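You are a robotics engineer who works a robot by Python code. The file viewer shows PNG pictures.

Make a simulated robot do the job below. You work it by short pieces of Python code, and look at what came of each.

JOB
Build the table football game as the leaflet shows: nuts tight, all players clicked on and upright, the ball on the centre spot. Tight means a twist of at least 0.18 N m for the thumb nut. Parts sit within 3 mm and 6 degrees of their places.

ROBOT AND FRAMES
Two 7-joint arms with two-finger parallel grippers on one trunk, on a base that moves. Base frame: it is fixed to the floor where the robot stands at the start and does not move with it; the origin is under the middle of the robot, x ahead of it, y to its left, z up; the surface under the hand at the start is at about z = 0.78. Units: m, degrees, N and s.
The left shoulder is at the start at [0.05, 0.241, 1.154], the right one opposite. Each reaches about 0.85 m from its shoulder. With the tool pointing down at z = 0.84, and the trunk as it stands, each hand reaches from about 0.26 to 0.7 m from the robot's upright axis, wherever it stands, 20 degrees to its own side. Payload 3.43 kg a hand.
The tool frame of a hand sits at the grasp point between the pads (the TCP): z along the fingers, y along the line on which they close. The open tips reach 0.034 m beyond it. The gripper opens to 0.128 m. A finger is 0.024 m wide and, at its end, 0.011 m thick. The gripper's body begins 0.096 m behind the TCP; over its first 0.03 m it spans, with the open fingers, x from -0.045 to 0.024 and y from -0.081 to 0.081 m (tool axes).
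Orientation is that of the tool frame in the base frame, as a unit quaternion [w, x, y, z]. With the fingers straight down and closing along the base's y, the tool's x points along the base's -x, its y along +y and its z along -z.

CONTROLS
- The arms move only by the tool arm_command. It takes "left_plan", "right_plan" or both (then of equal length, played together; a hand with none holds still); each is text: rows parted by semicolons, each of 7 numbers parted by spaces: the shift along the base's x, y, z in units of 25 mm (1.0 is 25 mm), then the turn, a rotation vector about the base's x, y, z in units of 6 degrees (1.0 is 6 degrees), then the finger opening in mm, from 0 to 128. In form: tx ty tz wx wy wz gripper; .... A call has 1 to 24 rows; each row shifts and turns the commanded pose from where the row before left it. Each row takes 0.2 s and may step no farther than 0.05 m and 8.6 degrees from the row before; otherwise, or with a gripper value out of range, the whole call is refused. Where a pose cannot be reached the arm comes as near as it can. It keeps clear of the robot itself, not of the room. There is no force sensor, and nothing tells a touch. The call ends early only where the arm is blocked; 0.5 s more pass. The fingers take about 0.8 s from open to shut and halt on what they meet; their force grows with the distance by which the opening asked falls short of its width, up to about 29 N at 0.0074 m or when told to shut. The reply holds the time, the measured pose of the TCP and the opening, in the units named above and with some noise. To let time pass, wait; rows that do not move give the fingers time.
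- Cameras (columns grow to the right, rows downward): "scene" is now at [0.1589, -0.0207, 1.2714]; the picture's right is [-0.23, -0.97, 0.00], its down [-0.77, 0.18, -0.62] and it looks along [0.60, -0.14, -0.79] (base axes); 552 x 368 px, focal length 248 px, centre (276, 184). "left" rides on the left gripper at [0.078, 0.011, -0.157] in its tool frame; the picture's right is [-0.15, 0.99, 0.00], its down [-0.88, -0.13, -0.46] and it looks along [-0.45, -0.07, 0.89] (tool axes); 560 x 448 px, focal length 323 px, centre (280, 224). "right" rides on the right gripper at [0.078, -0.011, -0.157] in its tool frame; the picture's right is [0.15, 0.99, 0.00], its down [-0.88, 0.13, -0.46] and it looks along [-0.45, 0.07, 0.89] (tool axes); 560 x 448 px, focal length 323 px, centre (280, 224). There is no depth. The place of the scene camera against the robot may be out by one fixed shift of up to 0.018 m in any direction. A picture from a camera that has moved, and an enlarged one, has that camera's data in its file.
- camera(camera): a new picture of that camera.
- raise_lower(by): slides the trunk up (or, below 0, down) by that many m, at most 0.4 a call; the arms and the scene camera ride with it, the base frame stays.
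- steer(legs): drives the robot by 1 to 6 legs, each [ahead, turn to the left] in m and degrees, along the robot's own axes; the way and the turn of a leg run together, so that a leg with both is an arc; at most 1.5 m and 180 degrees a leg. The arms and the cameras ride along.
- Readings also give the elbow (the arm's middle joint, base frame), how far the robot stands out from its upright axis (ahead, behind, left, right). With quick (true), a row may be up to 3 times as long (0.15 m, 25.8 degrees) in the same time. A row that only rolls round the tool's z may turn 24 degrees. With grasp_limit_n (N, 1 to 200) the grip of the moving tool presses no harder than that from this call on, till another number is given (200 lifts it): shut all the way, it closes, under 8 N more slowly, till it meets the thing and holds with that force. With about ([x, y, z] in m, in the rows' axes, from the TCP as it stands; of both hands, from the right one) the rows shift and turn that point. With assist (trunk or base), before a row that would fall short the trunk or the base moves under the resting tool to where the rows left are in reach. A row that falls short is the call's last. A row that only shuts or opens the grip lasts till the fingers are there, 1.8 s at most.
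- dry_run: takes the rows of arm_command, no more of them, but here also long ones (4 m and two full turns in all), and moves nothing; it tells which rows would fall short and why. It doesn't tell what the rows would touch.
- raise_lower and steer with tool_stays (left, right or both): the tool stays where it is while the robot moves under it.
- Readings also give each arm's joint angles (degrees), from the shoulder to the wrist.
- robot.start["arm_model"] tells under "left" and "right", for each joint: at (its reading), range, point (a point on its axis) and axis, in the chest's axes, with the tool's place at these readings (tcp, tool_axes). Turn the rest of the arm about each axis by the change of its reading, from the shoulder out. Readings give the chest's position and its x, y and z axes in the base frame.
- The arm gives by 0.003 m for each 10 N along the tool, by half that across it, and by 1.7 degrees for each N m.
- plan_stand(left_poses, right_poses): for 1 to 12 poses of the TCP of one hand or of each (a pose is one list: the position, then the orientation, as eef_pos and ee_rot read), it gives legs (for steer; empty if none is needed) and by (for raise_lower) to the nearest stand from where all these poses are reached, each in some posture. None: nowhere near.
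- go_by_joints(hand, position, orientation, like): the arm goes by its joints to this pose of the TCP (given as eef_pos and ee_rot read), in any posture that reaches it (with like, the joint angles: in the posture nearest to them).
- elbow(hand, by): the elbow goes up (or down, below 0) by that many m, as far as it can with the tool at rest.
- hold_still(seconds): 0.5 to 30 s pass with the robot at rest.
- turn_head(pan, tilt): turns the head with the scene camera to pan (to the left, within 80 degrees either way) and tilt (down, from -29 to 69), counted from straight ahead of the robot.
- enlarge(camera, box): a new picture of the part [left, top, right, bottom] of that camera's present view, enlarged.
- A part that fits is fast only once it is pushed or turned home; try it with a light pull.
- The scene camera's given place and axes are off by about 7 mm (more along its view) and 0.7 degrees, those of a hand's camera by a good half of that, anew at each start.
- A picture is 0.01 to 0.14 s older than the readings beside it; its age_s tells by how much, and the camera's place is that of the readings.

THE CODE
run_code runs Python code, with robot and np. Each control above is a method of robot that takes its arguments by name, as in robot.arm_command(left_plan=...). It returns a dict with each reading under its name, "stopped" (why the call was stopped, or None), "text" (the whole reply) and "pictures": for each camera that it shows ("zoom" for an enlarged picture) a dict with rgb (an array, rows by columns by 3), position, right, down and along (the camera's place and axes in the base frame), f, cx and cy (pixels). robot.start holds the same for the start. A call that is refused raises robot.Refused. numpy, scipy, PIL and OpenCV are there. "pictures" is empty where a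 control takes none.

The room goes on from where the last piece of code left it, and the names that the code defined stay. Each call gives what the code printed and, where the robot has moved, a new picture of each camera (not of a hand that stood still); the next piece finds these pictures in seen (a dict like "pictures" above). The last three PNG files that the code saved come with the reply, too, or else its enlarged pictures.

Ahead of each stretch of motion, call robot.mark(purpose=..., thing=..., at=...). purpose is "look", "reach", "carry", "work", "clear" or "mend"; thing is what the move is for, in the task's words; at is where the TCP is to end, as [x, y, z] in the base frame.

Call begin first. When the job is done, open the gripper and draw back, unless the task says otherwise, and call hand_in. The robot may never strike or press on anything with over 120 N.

Request:
begin()

```text
The code runs in /workdir/runs/start0.
t: 0.0
left_eef_pos: [0.4393, 0.029, 1.1235]
left_ee_rot: [0.0, -0.001, 1.0, -0.002]
left_grip_width: 0.1281
left_joint angles: [129.1, 12.8, -105.9, 81.4, -51.7, 90.7, -116.5]
left_elbow: [0.2906, 0.2878, 1.3416]
right_eef_pos: [0.3767, -0.3405, 1.0592]
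right_ee_rot: [0.0, 0.0, 1.0, 0.0]
right_grip_width: 0.128
right_joint angles: [-15.8, 125.4, 24.5, 113.0, -56.7, 81.5, -146.9]
right_elbow: [0.1168, -0.4863, 1.3282]
trunk travel left (down, up): [-0.325, 0.076]
robot x, y, heading: [0.001, 0.0004, 0.1]
stands out: [0.485, 0.28, 0.358, 0.564]
chest position: [0.0001, -0.0001, 1.1541]
chest axes: [[1.0, 0.0, 0.0], [0.0, 1.0, 0.0], [0.0, 0.0, 1.0]]
head pan, tilt: [-13.1, 52.0]
at 0 s; pictures: scene, right, left
```

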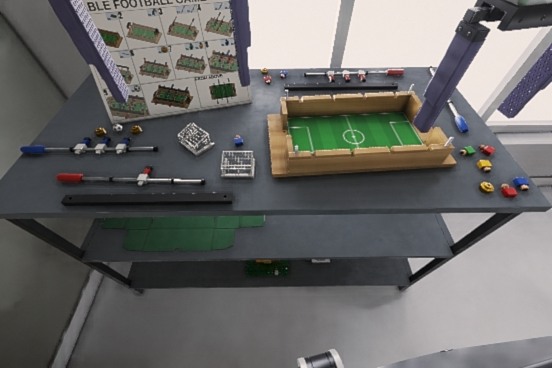

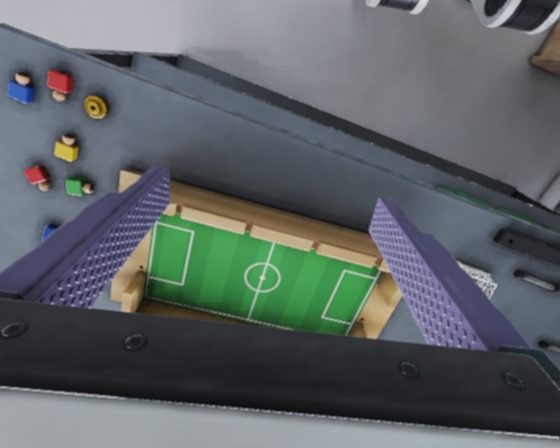

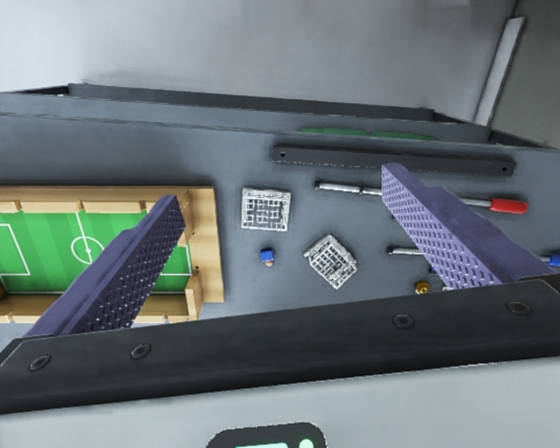

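```python
import os, json
from PIL import Image
print(robot.start.keys())
print(robot.start['arm_model'])
print(robot.start['text'])
for k,v in robot.start['pictures'].items():
    print(k,{a:(b if a!='rgb' else b.shape) for a,b in v.items()})
r=robot.enlarge(camera='scene',box=[80,0,260,120])
print(r['text'])
print({a:(b if a!='rgb' else b.shape) for a,b in r['pictures']['zoom'].items()})
```

```text
dict_keys(['stopped', 'text', 't', 'left_eef_pos', 'left_ee_rot', 'left_grip_width', 'left_joint angles', 'left_elbow', 'right_eef_pos', 'right_ee_rot', 'right_grip_width', 'right_joint angles', 'right_elbow', 'trunk travel left (down, up)', 'robot x, y, heading', 'stands out', 'chest position', 'chest axes', 'head pan, tilt', 'pictures', 'arm_model'])
{'left': {'at': [129.11, 12.81, -105.93, 81.43, -51.69, 90.73, -116.47], 'range': [[-66.0, 170.0], [-23.0, 147.0], [-147.0, 147.0], [2.0, 144.0], [-164.0, 164.0], [-115.0, 115.0], [-172.0, 172.0]], 'point': [[0.05, 0.1767, 0.0], [0.05, 0.2411, 0.0], [0.1204, 0.2618, 0.0572], [0.2913, 0.2911, 0.1891], [0.3482, 0.2125, 0.2029], [0.4395, 0.0301, 0.2058], [0.4396, 0.03, 0.1508]], 'axis': [[0.0, -1.0, 0.0], [-0.6309, 0.0, 0.7759], [-0.7566, -0.2217, -0.6152], [0.5594, 0.2676, -0.7845], [-0.4475, 0.8942, -0.0141], [0.8942, 0.4476, 0.0002], [-0.0007, 0.0011, 1.0]], 'slides': [False, False, False, False, False, False, False], 'tcp': [0.4397, 0.0298, -0.0302], 'tool_axes': [[-1.0, -0.002, -0.0007], [-0.002, 1.0, -0.0011], [0.0007, -0.0011, -1.0]]}, 'right': {'at': [-15.8, 125.43, 24.48, 113.01, -56.67, 81.54, -146.91], 'range': [[-66.0, 170.0], [-23.0, 147.0], [-147.0, 147.0], [2.0, 144.0], [-164.0, 164.0], [-115.0, 115.0], [-172.0, 172.0]], 'point': [[0.05, -0.1768, 0.0], [0.05, -0.2412, 0.0], [0.0647, -0.3169, 0.0519], [0.1183, -0.489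, 0.1744], [0.2083, -0.4503, 0.1712], [0.3775, -0.3402, 0.1412], [0.3775, -0.3402, 0.0862]], 'axis': [[0.0, -1.0, 0.0], [-0.9622, 0.0, 0.2724], [0.1579, -0.8149, 0.5577], [-0.1968, 0.5275, 0.8264], [0.829, 0.5396, -0.1471], [-0.5455, 0.8381, 0.0], [0.0001, 0.0, -1.0]], 'slides': [False, False, False, False, False, False, False], 'tcp': [0.3775, -0.3402, -0.0948], 'tool_axes': [[-1.0, 0.0004, -0.0001], [0.0004, 1.0, 0.0], [0.0001, 0.0, -1.0]]}}
t: 0.0
left_eef_pos: [0.4393, 0.029, 1.1235]
left_ee_rot: [0.0, -0.001, 1.0, -0.002]
left_grip_width: 0.1281
left_joint angles: [129.1, 12.8, -105.9, 81.4, -51.7, 90.7, -116.5]
left_elbow: [0.2906, 0.2878, 1.3416]
right_eef_pos: [0.3767, -0.3405, 1.0592]
right_ee_rot: [0.0, 0.0, 1.0, 0.0]
right_grip_width: 0.128
right_joint angles: [-15.8, 125.4, 24.5, 113.0, -56.7, 81.5, -146.9]
right_elbow: [0.1168, -0.4863, 1.3282]
trunk travel left (down, up): [-0.325, 0.076]
robot x, y, heading: [0.001, 0.0004, 0.1]
stands out: [0.485, 0.28, 0.358, 0.564]
chest position: [0.0001, -0.0001, 1.1541]
chest axes: [[1.0, 0.0, 0.0], [0.0, 1.0, 0.0], [0.0, 0.0, 1.0]]
head pan, tilt: [-13.1, 52.0]
scene {'position': array([ 0.1589, -0.0207,  1.2714]), 'right': array([-0.227 , -0.9739,  0.    ]), 'down': array([-0.767 ,  0.1788, -0.6163]), 'along': array([ 0.6002, -0.1399, -0.7875]), 'f': 247.6, 'cx': 276.0, 'cy': 184.0, 'age_s': 0.032, 'rgb': (368, 552, 3)}
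right {'position': array([ 0.2989, -0.3512,  1.2161]), 'right': array([-1.473e-01,  9.891e-01,  3.000e-04]), 'down': array([0.8803, 0.1309, 0.4559]), 'along': array([ 0.4509,  0.0675, -0.8901]), 'f': 322.6, 'cx': 280.0, 'cy': 224.0, 'age_s': 0.045, 'rgb': (448, 560, 3)}
left {'position': array([0.3614, 0.0404, 1.2797]), 'right': array([ 1.437e-01,  9.896e-01, -4.000e-04]), 'down': array([ 0.8802, -0.1277,  0.4572]), 'along': array([ 0.4524, -0.066 , -0.8893]), 'f': 322.6, 'cx': 280.0, 'cy': 224.0, 'age_s': 0.031, 'rgb': (448, 560, 3)}
3.07 times; it has an f, cx and cy of its own
{'position': array([ 0.1589, -0.0207,  1.2714]), 'right': array([-0.227 , -0.9739,  0.    ]), 'down': array([-0.767 ,  0.1788, -0.6163]), 'along': array([ 0.6002, -0.1399, -0.7875]), 'f': 759.2, 'cx': 601.1, 'cy': 564.3, 'age_s': 0.032, 'rgb': (368, 552, 3)}
at 0 s; pictures: 002_zoom.png
```

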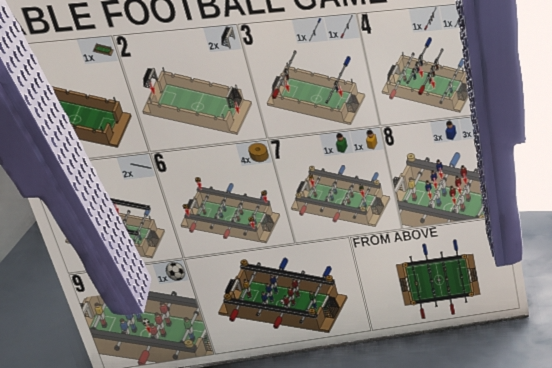

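```python
def zoom(cam,box,name=None,scale=2):
    r=robot.enlarge(camera=cam,box=[int(b) for b in box])
    p=r['pictures']['zoom']
    im=Image.fromarray(p['rgb'])
    if name:
        im=im.resize((int(im.width*scale),int(im.height*scale)),Image.LANCZOS); im.save(name)
    return p
zoom('scene',[95,0,170,50],'a.png')
zoom('scene',[160,0,235,50],'b.png')
zoom('scene',[105,40,180,90],'c.png')
```

```text
at 0 s; pictures: a.png, b.png, c.png
```

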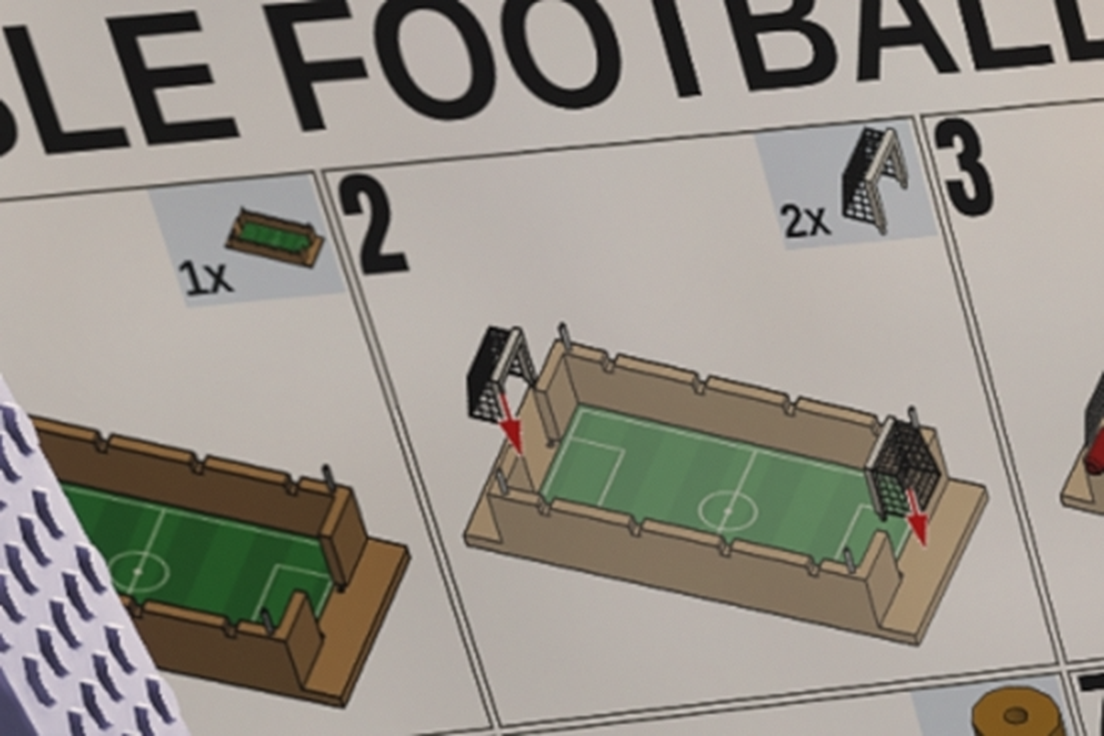

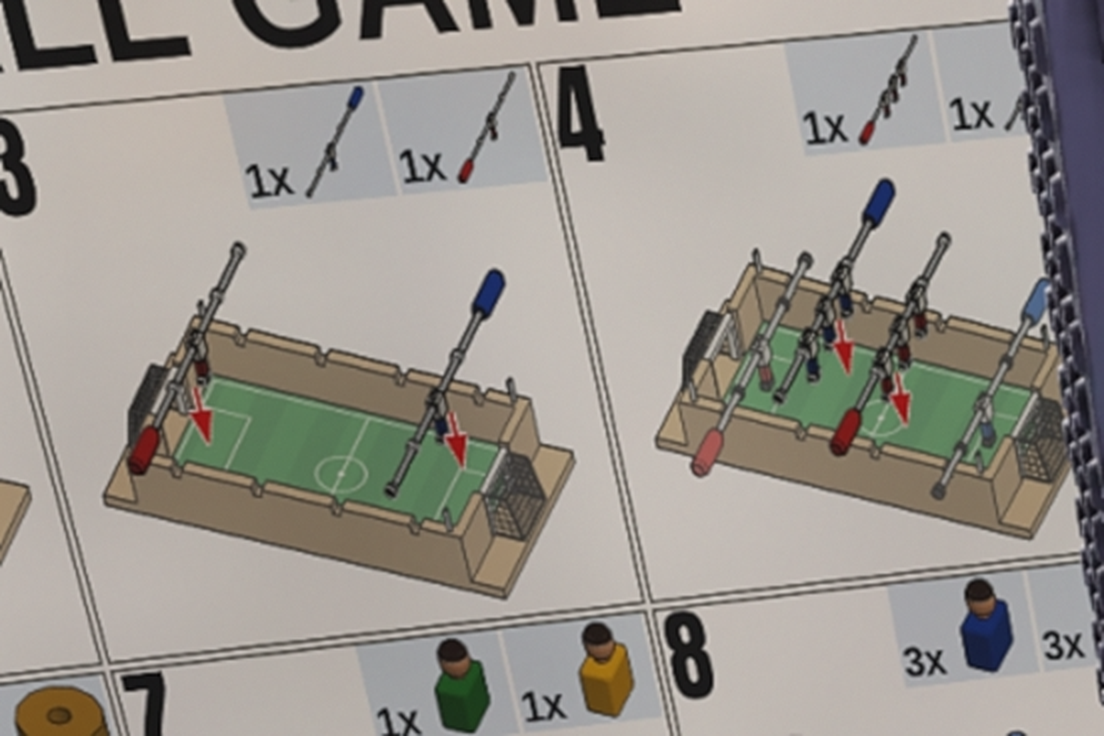

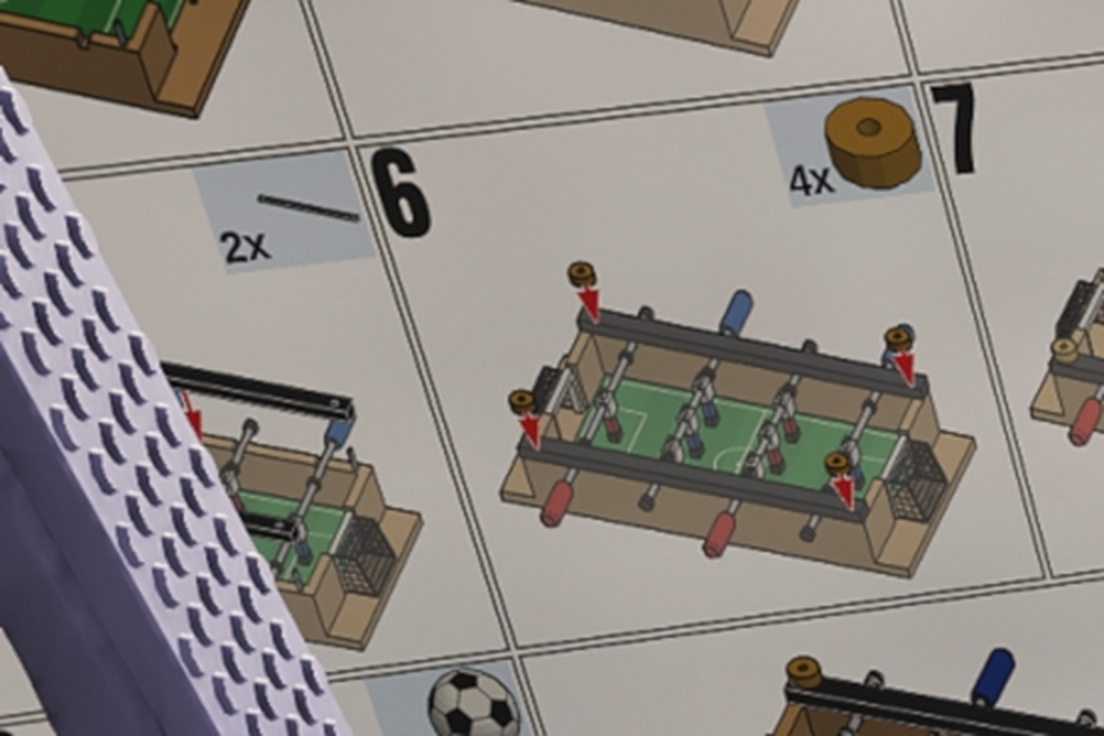

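```python
zoom('scene',[170,35,245,85],'a.png')
zoom('scene',[135,72,210,122],'b.png')
zoom('scene',[190,68,256,112],'c.png')
```

```text
at 0 s; pictures: a.png, b.png, c.png
```

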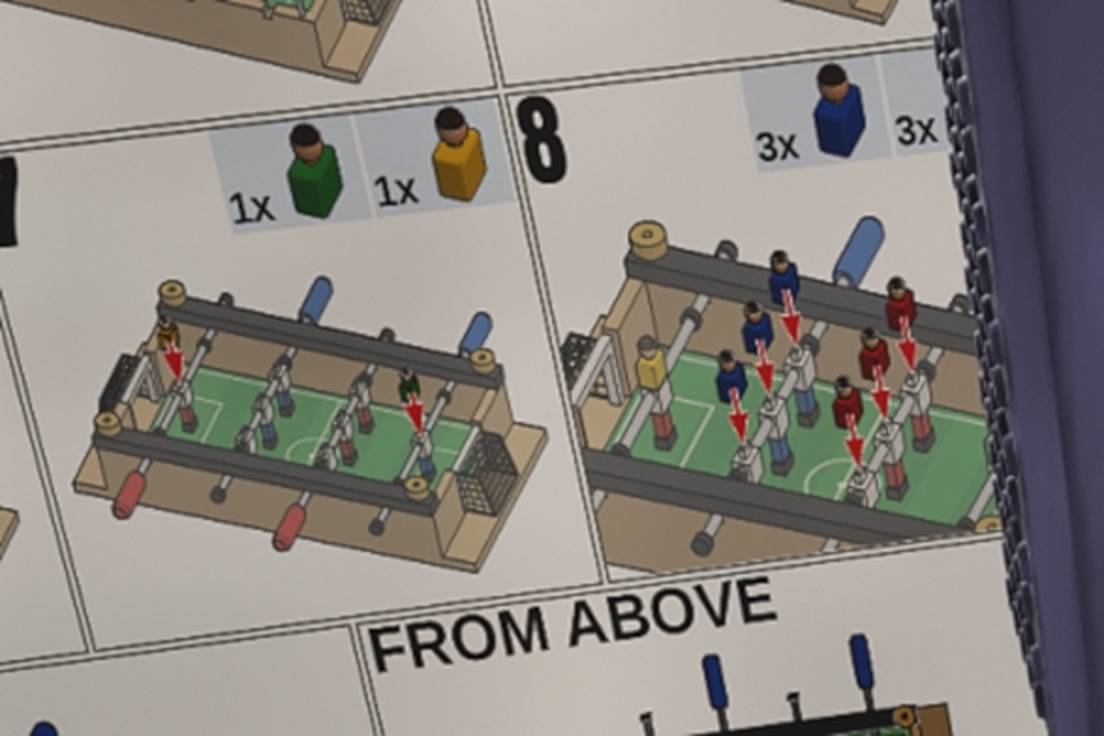

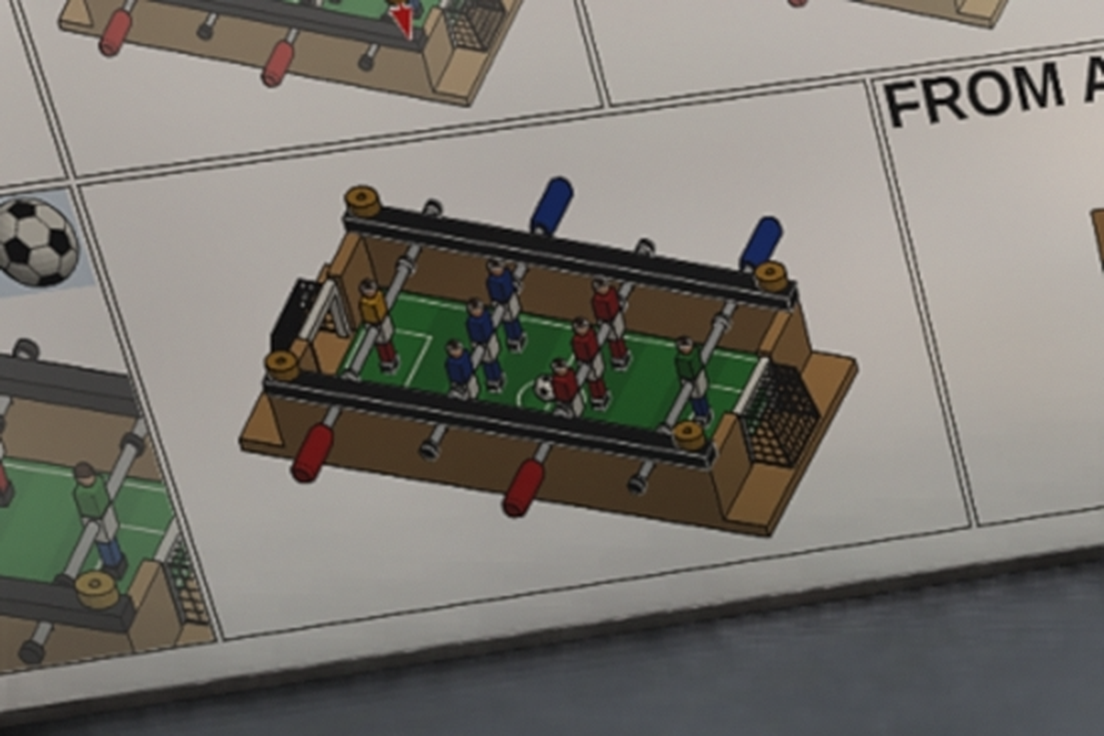

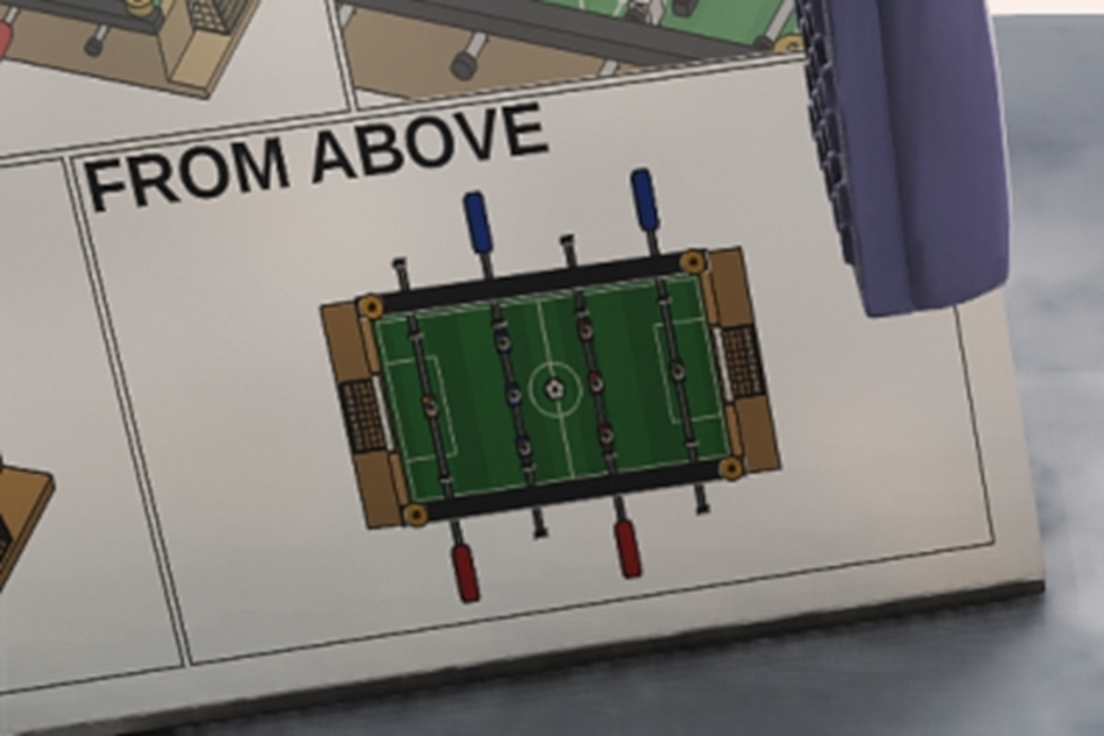

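```python
zoom('scene',[10,110,160,210],'a.png')
zoom('scene',[160,110,280,190],'b.png')
zoom('scene',[255,55,465,195],'c.png')
```

```text
at 0 s; pictures: a.png, b.png, c.png
```

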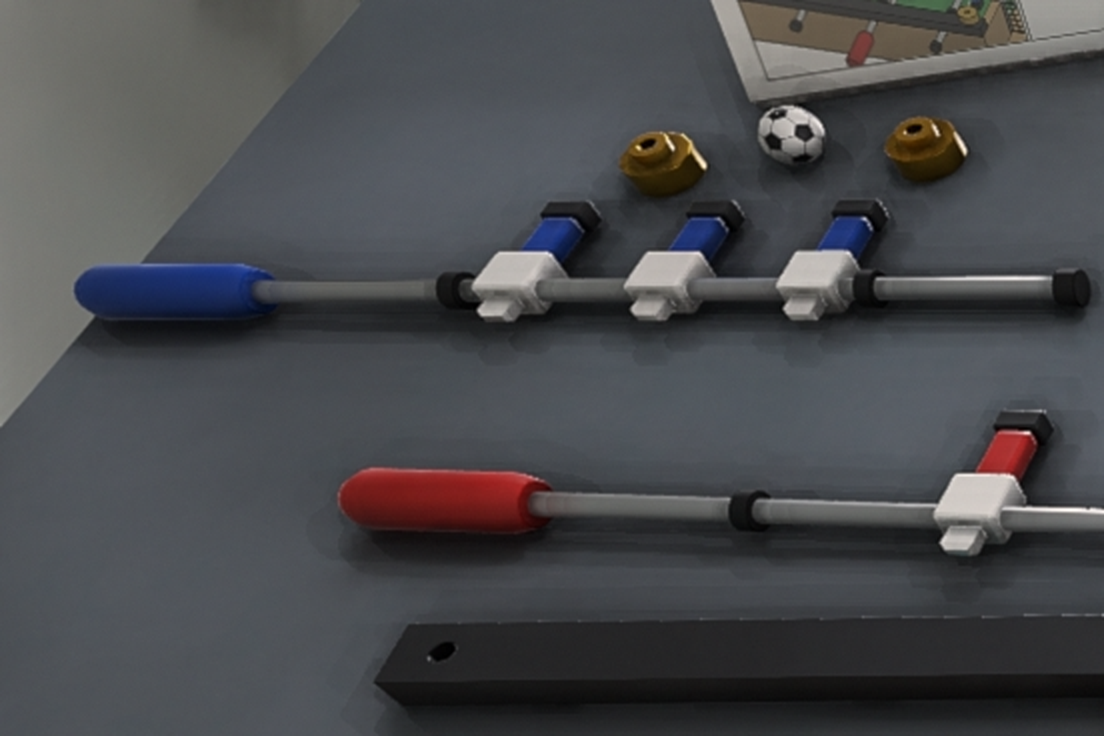

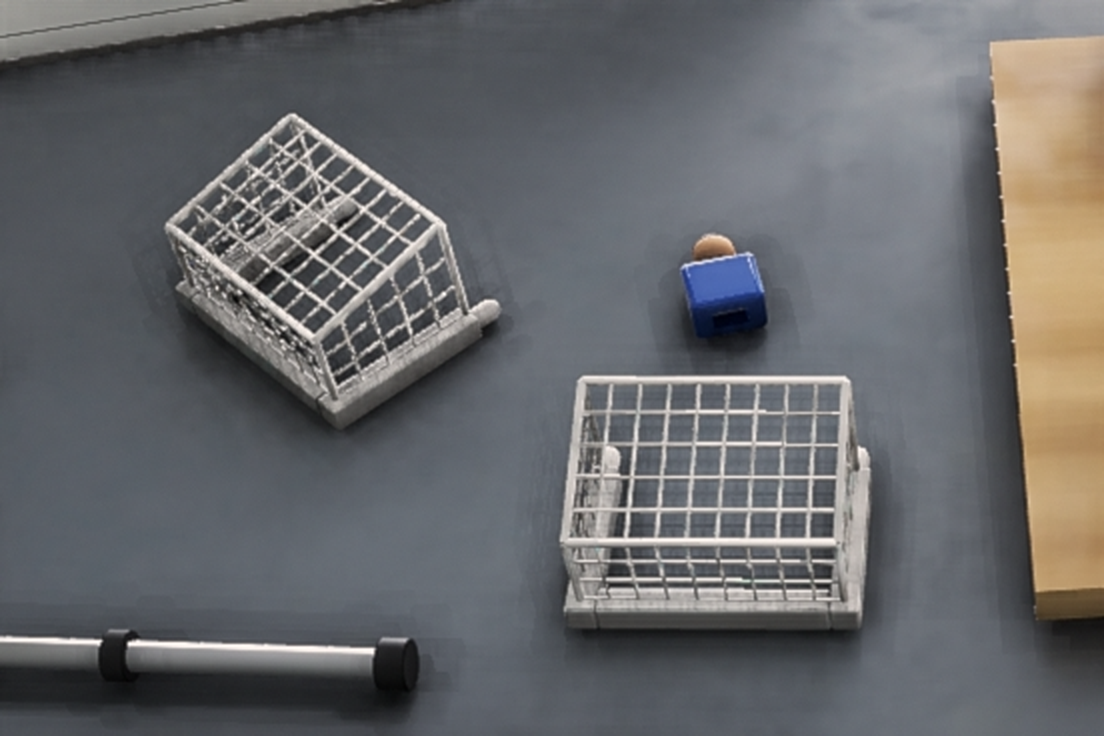

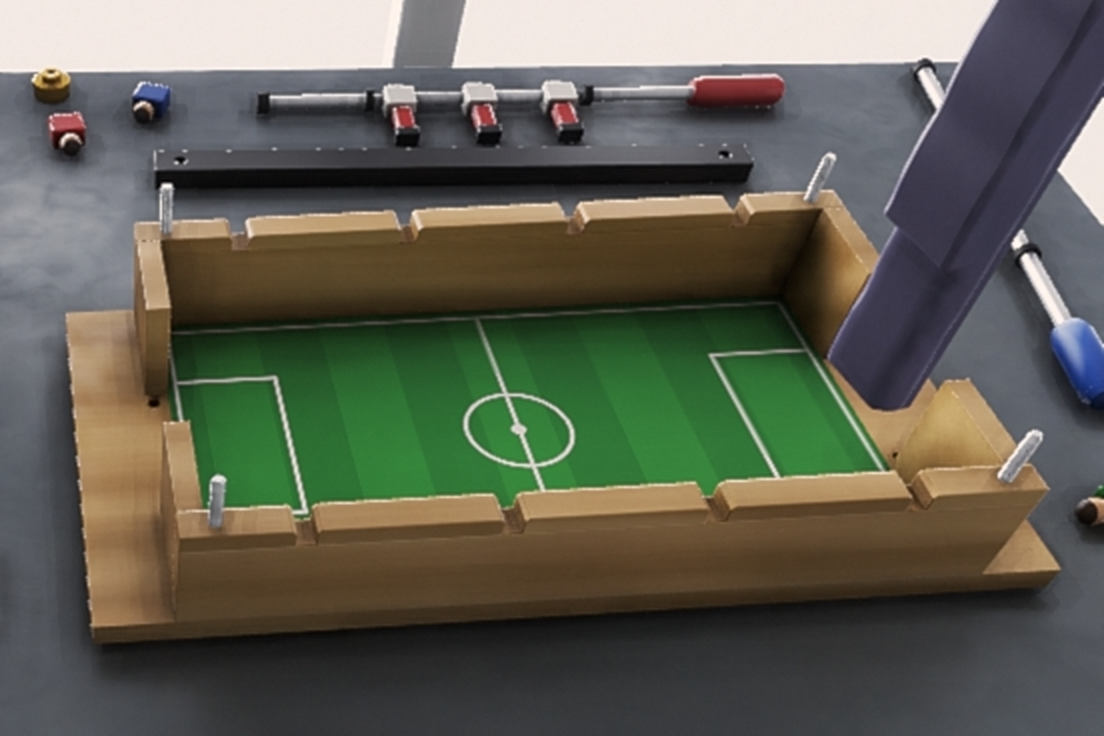

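```python
zoom('scene',[250,55,340,115],'a.png')
zoom('scene',[325,55,445,135],'b.png')
zoom('scene',[420,110,552,198],'c.png')
```

```text
at 0 s; pictures: a.png, b.png, c.png
```

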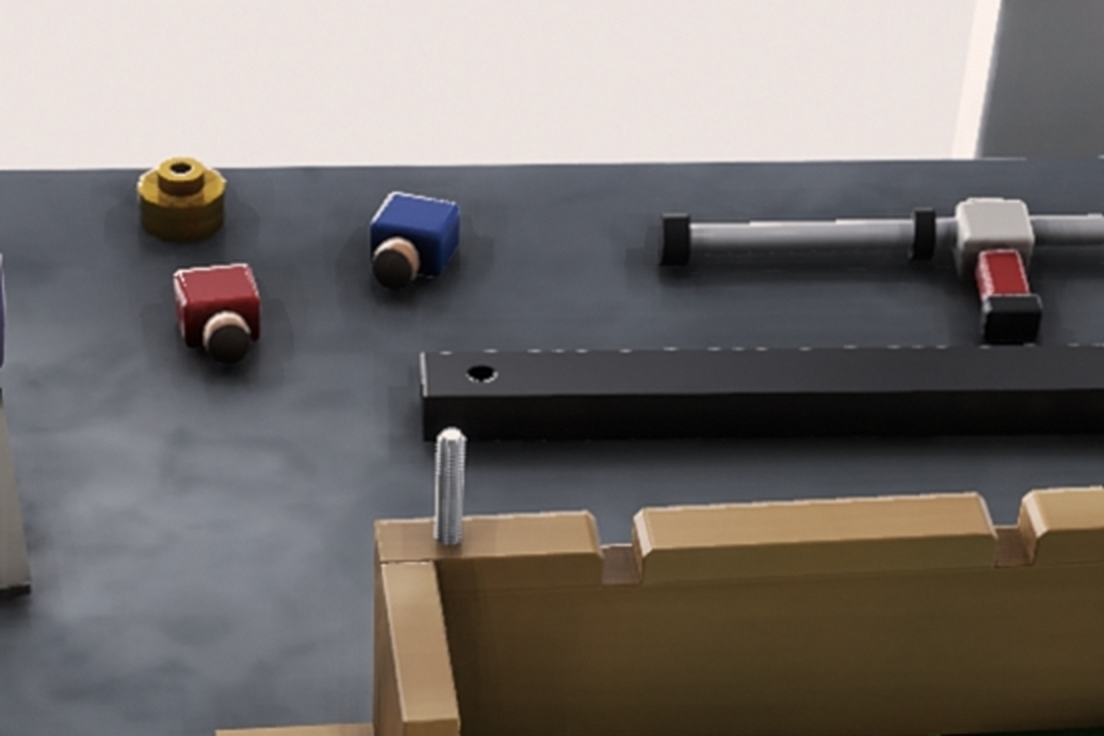

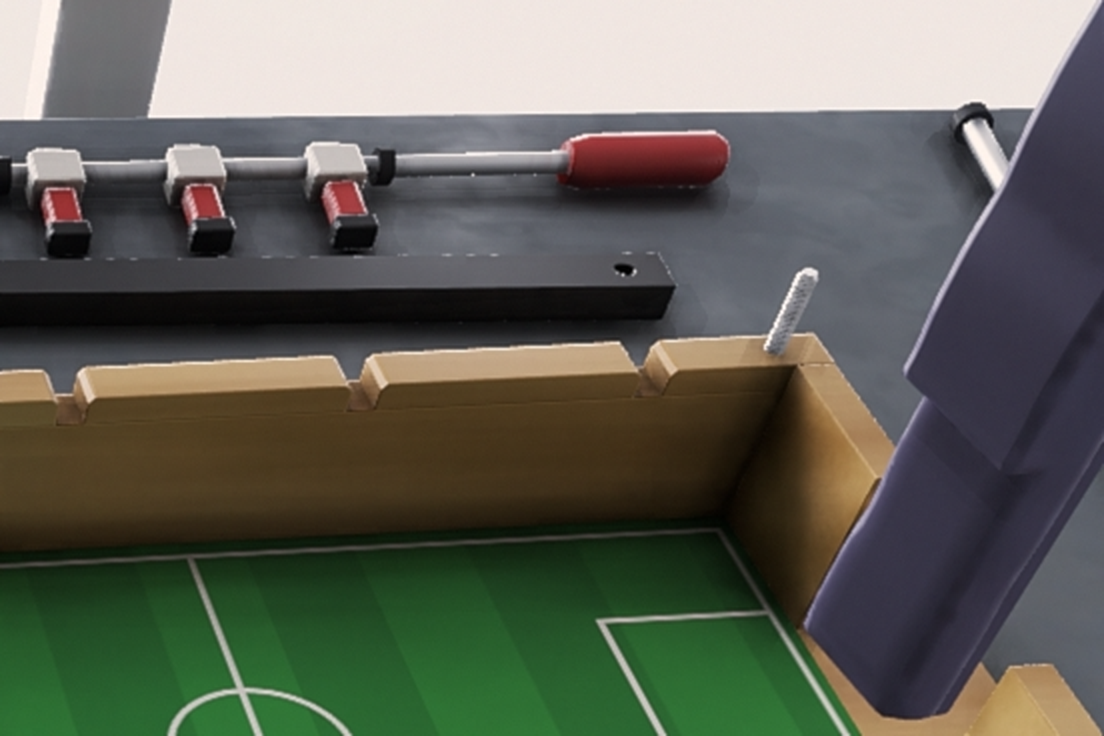

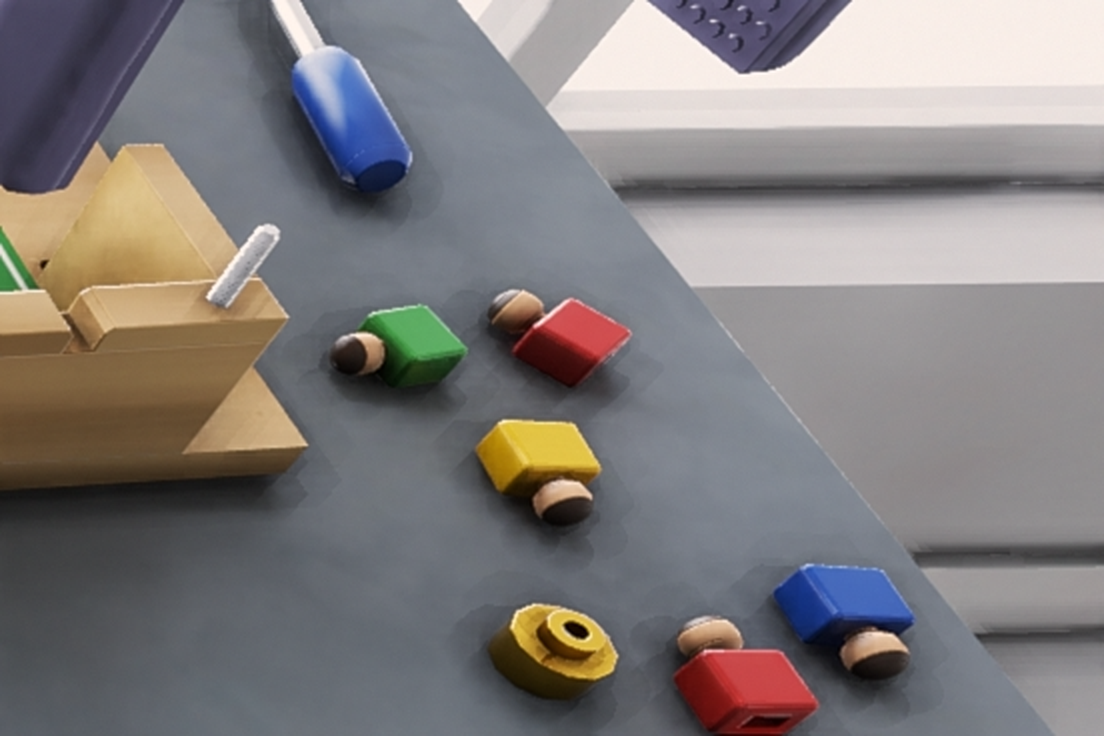

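```python
import time, pickle, cv2
from scipy.spatial.transform import Rotation as Rot
from scipy.optimize import least_squares
np.set_printoptions(precision=4,suppress=True,linewidth=160)
def ray(p,u,v):
    d=p['along']+p['right']*(u-p['cx'])/p['f']+p['down']*(v-p['cy'])/p['f']
    return np.array(p['position']),d/np.linalg.norm(d)
def onz(p,u,v,z):
    o,d=ray(p,u,v); return o+d*(z-o[2])/d[2]
def proj(p,X):
    X=np.asarray(X,float); d=X-p['position']
    w=d@p['along']
    return np.stack([p['cx']+p['f']*(d@p['right'])/w,p['cy']+p['f']*(d@p['down'])/w],-1)
S0=robot.start['pictures']['scene']
for n,(u,v) in dict(tblFL=(0,214),tblFR=(551,210),tblBL=(92,69),tblBR=(430,67),goalA=(238,168),goalB=(197,142),blue1=(238,141),boxNL=(273,177),boxNR=(456,166),spot=(353,137),
   nut1=(100,132),ball=(118,128),nut2=(136,130),nut3=(265,72),nut4=(486,187),redB=(268,80),blueB=(283,75),green=(468,151),red2=(488,151),yellow=(484,165),blue3=(521,183),red3=(509,192),
   rail1a=(63,202),rail1b=(233,200),rail2a=(285,90),rail2b=(397,88),rkH=(58,179),rkE=(205,182),b3H=(21,150),b3E=(157,149),r3E=(305,75),r3H=(403,73),bkE=(430,68),bkH=(465,130),leafL=(112,124),leafR=(252,103)).items():
    print(n,onz(S0,u,v,0.785))
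zoom('scene',[148,42,178,62],'a.png')
zoom('scene',[140,78,200,118],'b.png')
zoom('scene',[95,80,155,120],'c.png')
```

```text
tblFL [0.5878 0.525  0.785 ]
tblFR [ 0.3116 -0.7072  0.785 ]
tblBL [1.2507 0.4653 0.785 ]
tblBR [ 0.964  -0.8343  0.785 ]
goalA [ 0.6043 -0.022   0.785 ]
goalB [0.7306 0.0794 0.785 ]
blue1 [ 0.708  -0.0361  0.785 ]
boxNL [ 0.5534 -0.1048  0.785 ]
boxNR [ 0.4804 -0.5845  0.785 ]
spot [ 0.6487 -0.3665  0.785 ]
nut1 [0.8409 0.3598 0.785 ]
ball [0.8482 0.3104 0.785 ]
nut2 [0.8261 0.2562 0.785 ]
nut3 [ 1.0741 -0.1904  0.785 ]
nut4 [ 0.4026 -0.6104  0.785 ]
redB [ 1.0143 -0.1896  0.785 ]
blueB [ 1.0366 -0.2526  0.785 ]
green [ 0.5219 -0.6544  0.785 ]
red2 [ 0.5092 -0.7086  0.785 ]
yellow [ 0.4667 -0.6593  0.785 ]
blue3 [ 0.3935 -0.7049  0.785 ]
red3 [ 0.3769 -0.6536  0.785 ]
rail1a [0.5912 0.3948 0.785 ]
rail1b [0.5058 0.0033 0.785 ]
rail2a [ 0.9349 -0.2344  0.785 ]
rail2b [ 0.8564 -0.6282  0.785 ]
rkH [0.6707 0.4274 0.785 ]
rkE [0.5763 0.065  0.785 ]
b3H [0.8089 0.5596 0.785 ]
b3E [0.7268 0.1897 0.785 ]
r3E [ 1.0176 -0.3342  0.785 ]
r3H [ 0.9463 -0.7054  0.785 ]
bkE [ 0.957  -0.8295  0.785 ]
bkH [ 0.6014 -0.7076  0.785 ]
leafL [0.8726 0.3313 0.785 ]
leafR [ 0.8838 -0.107   0.785 ]
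at 0 s; pictures: a.png, b.png, c.png
```

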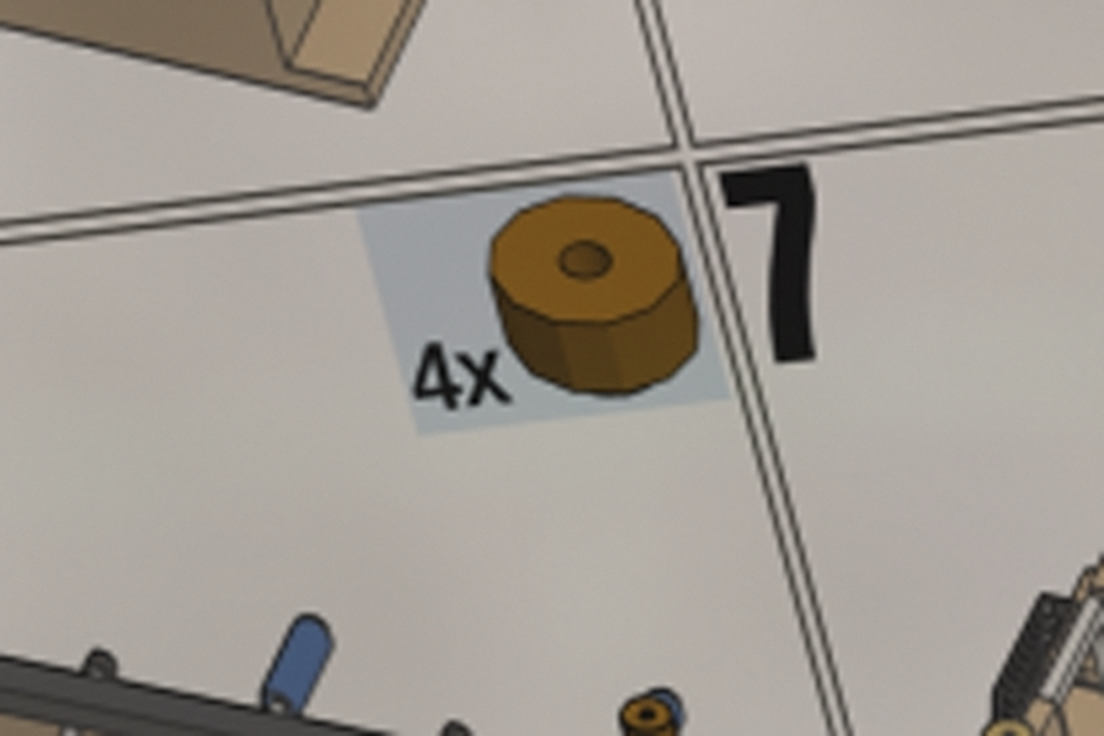

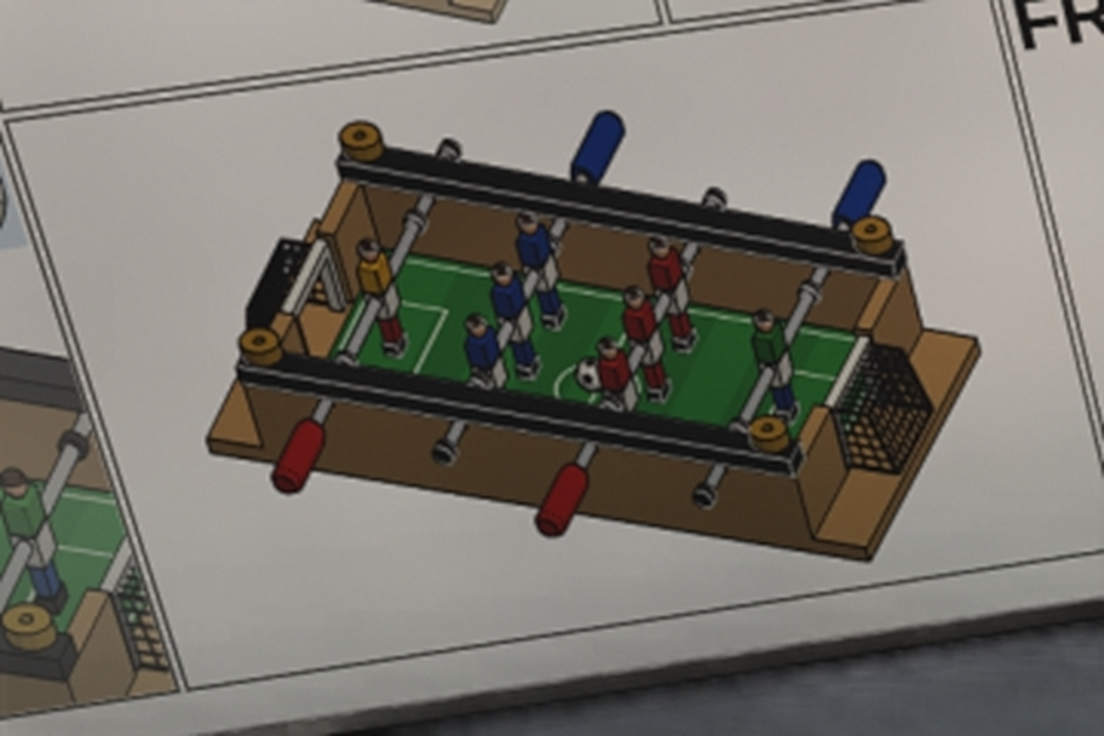

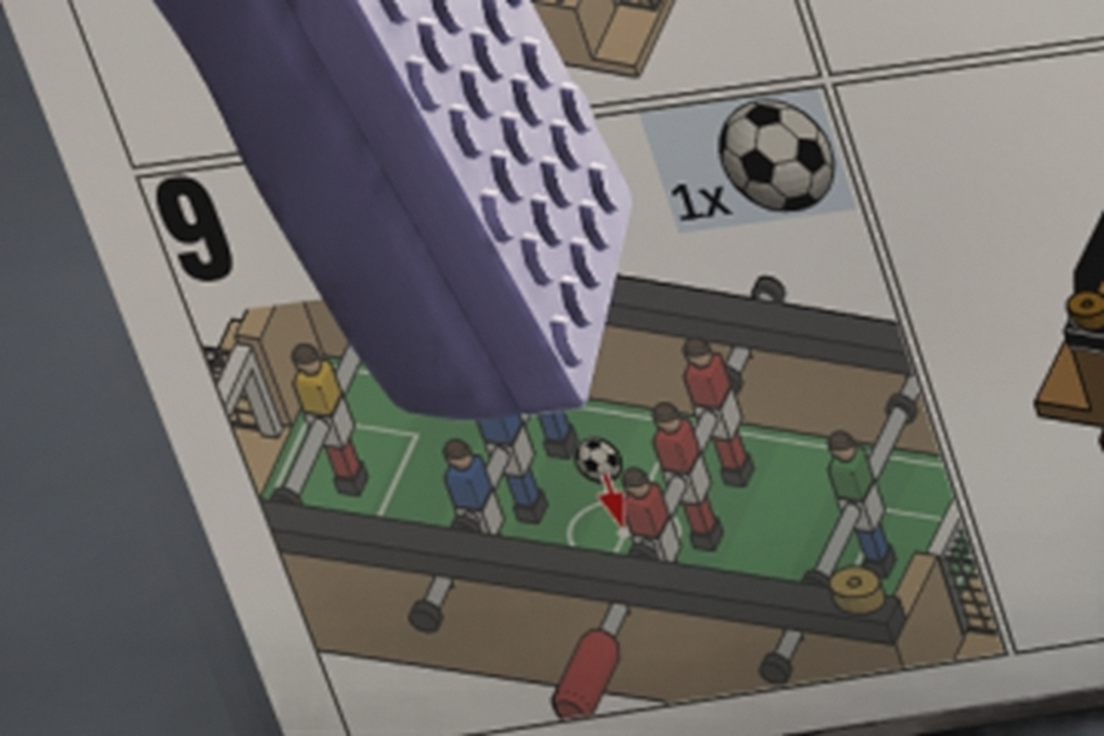

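```python
zoom('right',[300,0,560,208],'a.png',1.5)
zoom('scene',[276,184,552,368],'b.png',1.5)
zoom('scene',[276,0,552,184],'c.png',1.5)
R0=robot.start['pictures']['right'];L0=robot.start['pictures']['left']
for z in (0,0.2,0.4):
    print(z,onz(R0,395,5,z),onz(R0,520,15,z),onz(R0,550,55,z),onz(S0,320,360,z))
print(onz(S0,136,290,0),onz(S0,402,290,0),onz(S0,102,275,0),onz(S0,62,368,0))
```

```text
0 [ 0.0969 -0.0154  0.    ] [0.0639 0.3861 0.    ] [0.155  0.5396 0.    ] [ 0.1741 -0.2135  0.    ]
0.2 [ 0.1301 -0.0706  0.2   ] [0.1026 0.2648 0.2   ] [0.1787 0.3931 0.2   ] [ 0.1717 -0.1832  0.2   ]
0.4 [ 0.1634 -0.1258  0.4   ] [0.1412 0.1436 0.4   ] [0.2023 0.2466 0.4   ] [ 0.1693 -0.1529  0.4   ]
[0.6429 0.5686 0.    ] [ 0.3479 -0.6967  0.    ] [0.758  0.7444 0.    ] [0.39   0.8314 0.    ]
at 0 s; pictures: a.png, b.png, c.png
```

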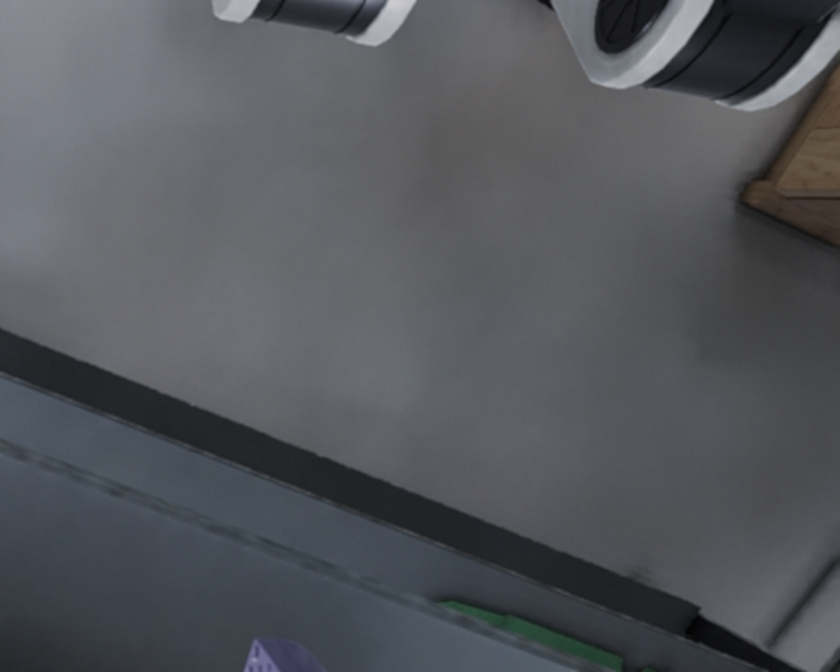

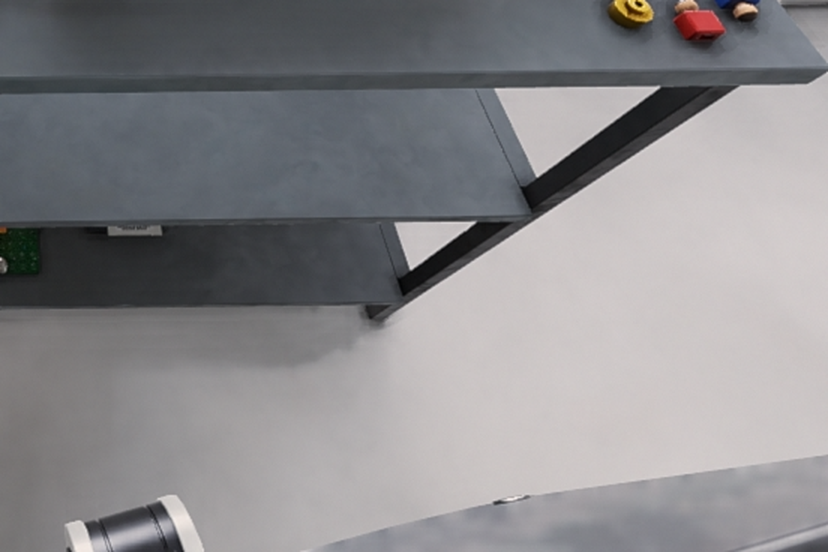

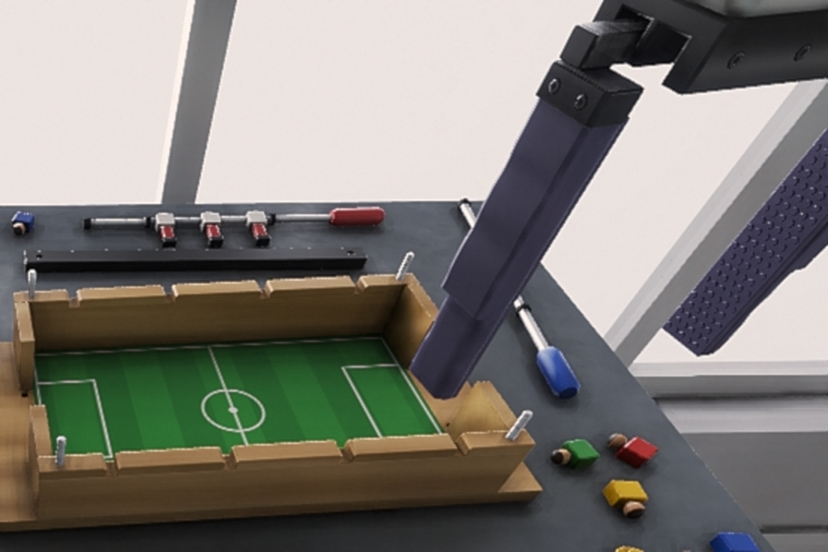

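```python
robot.mark(purpose='look',thing='floor round the base',at=[0.4393,0.029,1.1235])
r=robot.turn_head(pan=20,tilt=69)
print(r['text'])
p=r['pictures'].get('scene') or robot.camera(camera='scene')['pictures']['scene']
S1=p
Image.fromarray(p['rgb']).resize((1104,736),Image.LANCZOS).save('a.png')
```

```text
t: 1.4
left_eef_pos: [0.4393, 0.029, 1.1235]
left_ee_rot: [0.0, -0.001, 1.0, -0.002]
left_grip_width: 0.1281
left_joint angles: [129.1, 12.8, -105.9, 81.4, -51.7, 90.7, -116.5]
left_elbow: [0.2906, 0.2878, 1.3416]
right_eef_pos: [0.3767, -0.3405, 1.0592]
right_ee_rot: [0.0, 0.0, 1.0, 0.0]
right_grip_width: 0.128
right_joint angles: [-15.8, 125.4, 24.5, 113.0, -56.7, 81.5, -146.9]
right_elbow: [0.1168, -0.4863, 1.3282]
trunk travel left (down, up): [-0.325, 0.076]
robot x, y, heading: [0.001, 0.0004, 0.1]
stands out: [0.485, 0.28, 0.358, 0.564]
chest position: [0.0001, -0.0001, 1.1541]
chest axes: [[1.0, 0.0, 0.0], [0.0, 1.0, 0.0], [0.0, 0.0, 1.0]]
head pan, tilt: [20.0, 68.8]
at 1 s; pictures: scene, a.png
```

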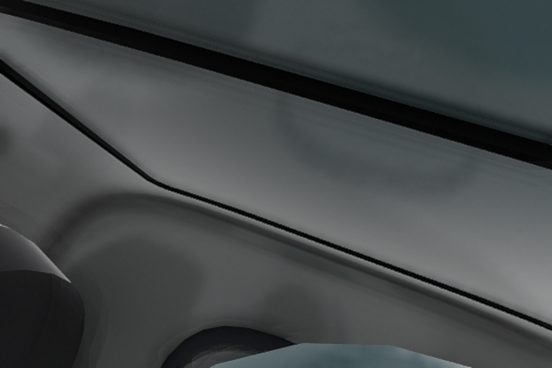

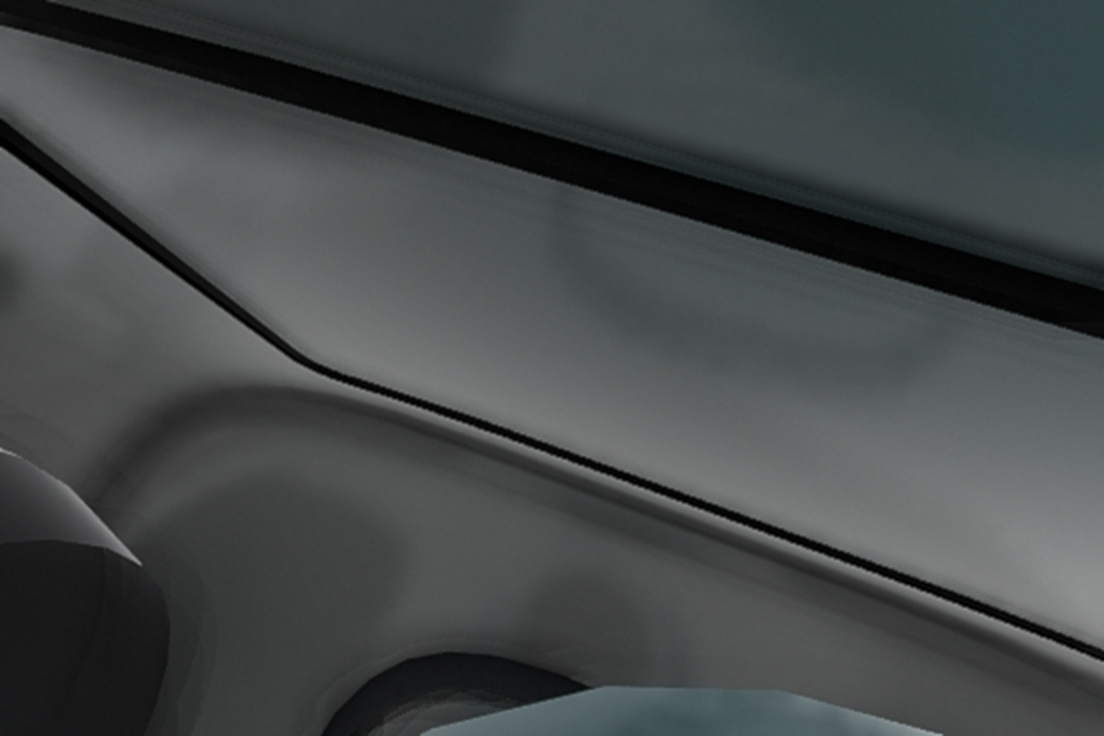

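```python
print({a:b for a,b in S1.items() if a!='rgb'})
r=robot.turn_head(pan=10,tilt=56)
p=r['pictures'].get('scene') or robot.camera(camera='scene')['pictures']['scene']
S2=p
print({a:b for a,b in S2.items() if a!='rgb'})
Image.fromarray(p['rgb']).resize((1104,736),Image.LANCZOS).save('a.png')
```

```text
{'position': array([0.1313, 0.0224, 1.2482]), 'right': array([ 0.3423, -0.9396,  0.    ]), 'down': array([-0.8761, -0.3192, -0.3614]), 'along': array([ 0.3396,  0.1237, -0.9324]), 'f': 247.6, 'cx': 276.0, 'cy': 184.0, 'age_s': 0.049}
{'position': array([0.1542, 0.0151, 1.265 ]), 'right': array([ 0.1756, -0.9845,  0.    ]), 'down': array([-0.8172, -0.1458, -0.5576]), 'along': array([ 0.549 ,  0.0979, -0.8301]), 'f': 247.6, 'cx': 276.0, 'cy': 184.0, 'age_s': 0.027}
at 3 s; pictures: scene, a.png
```

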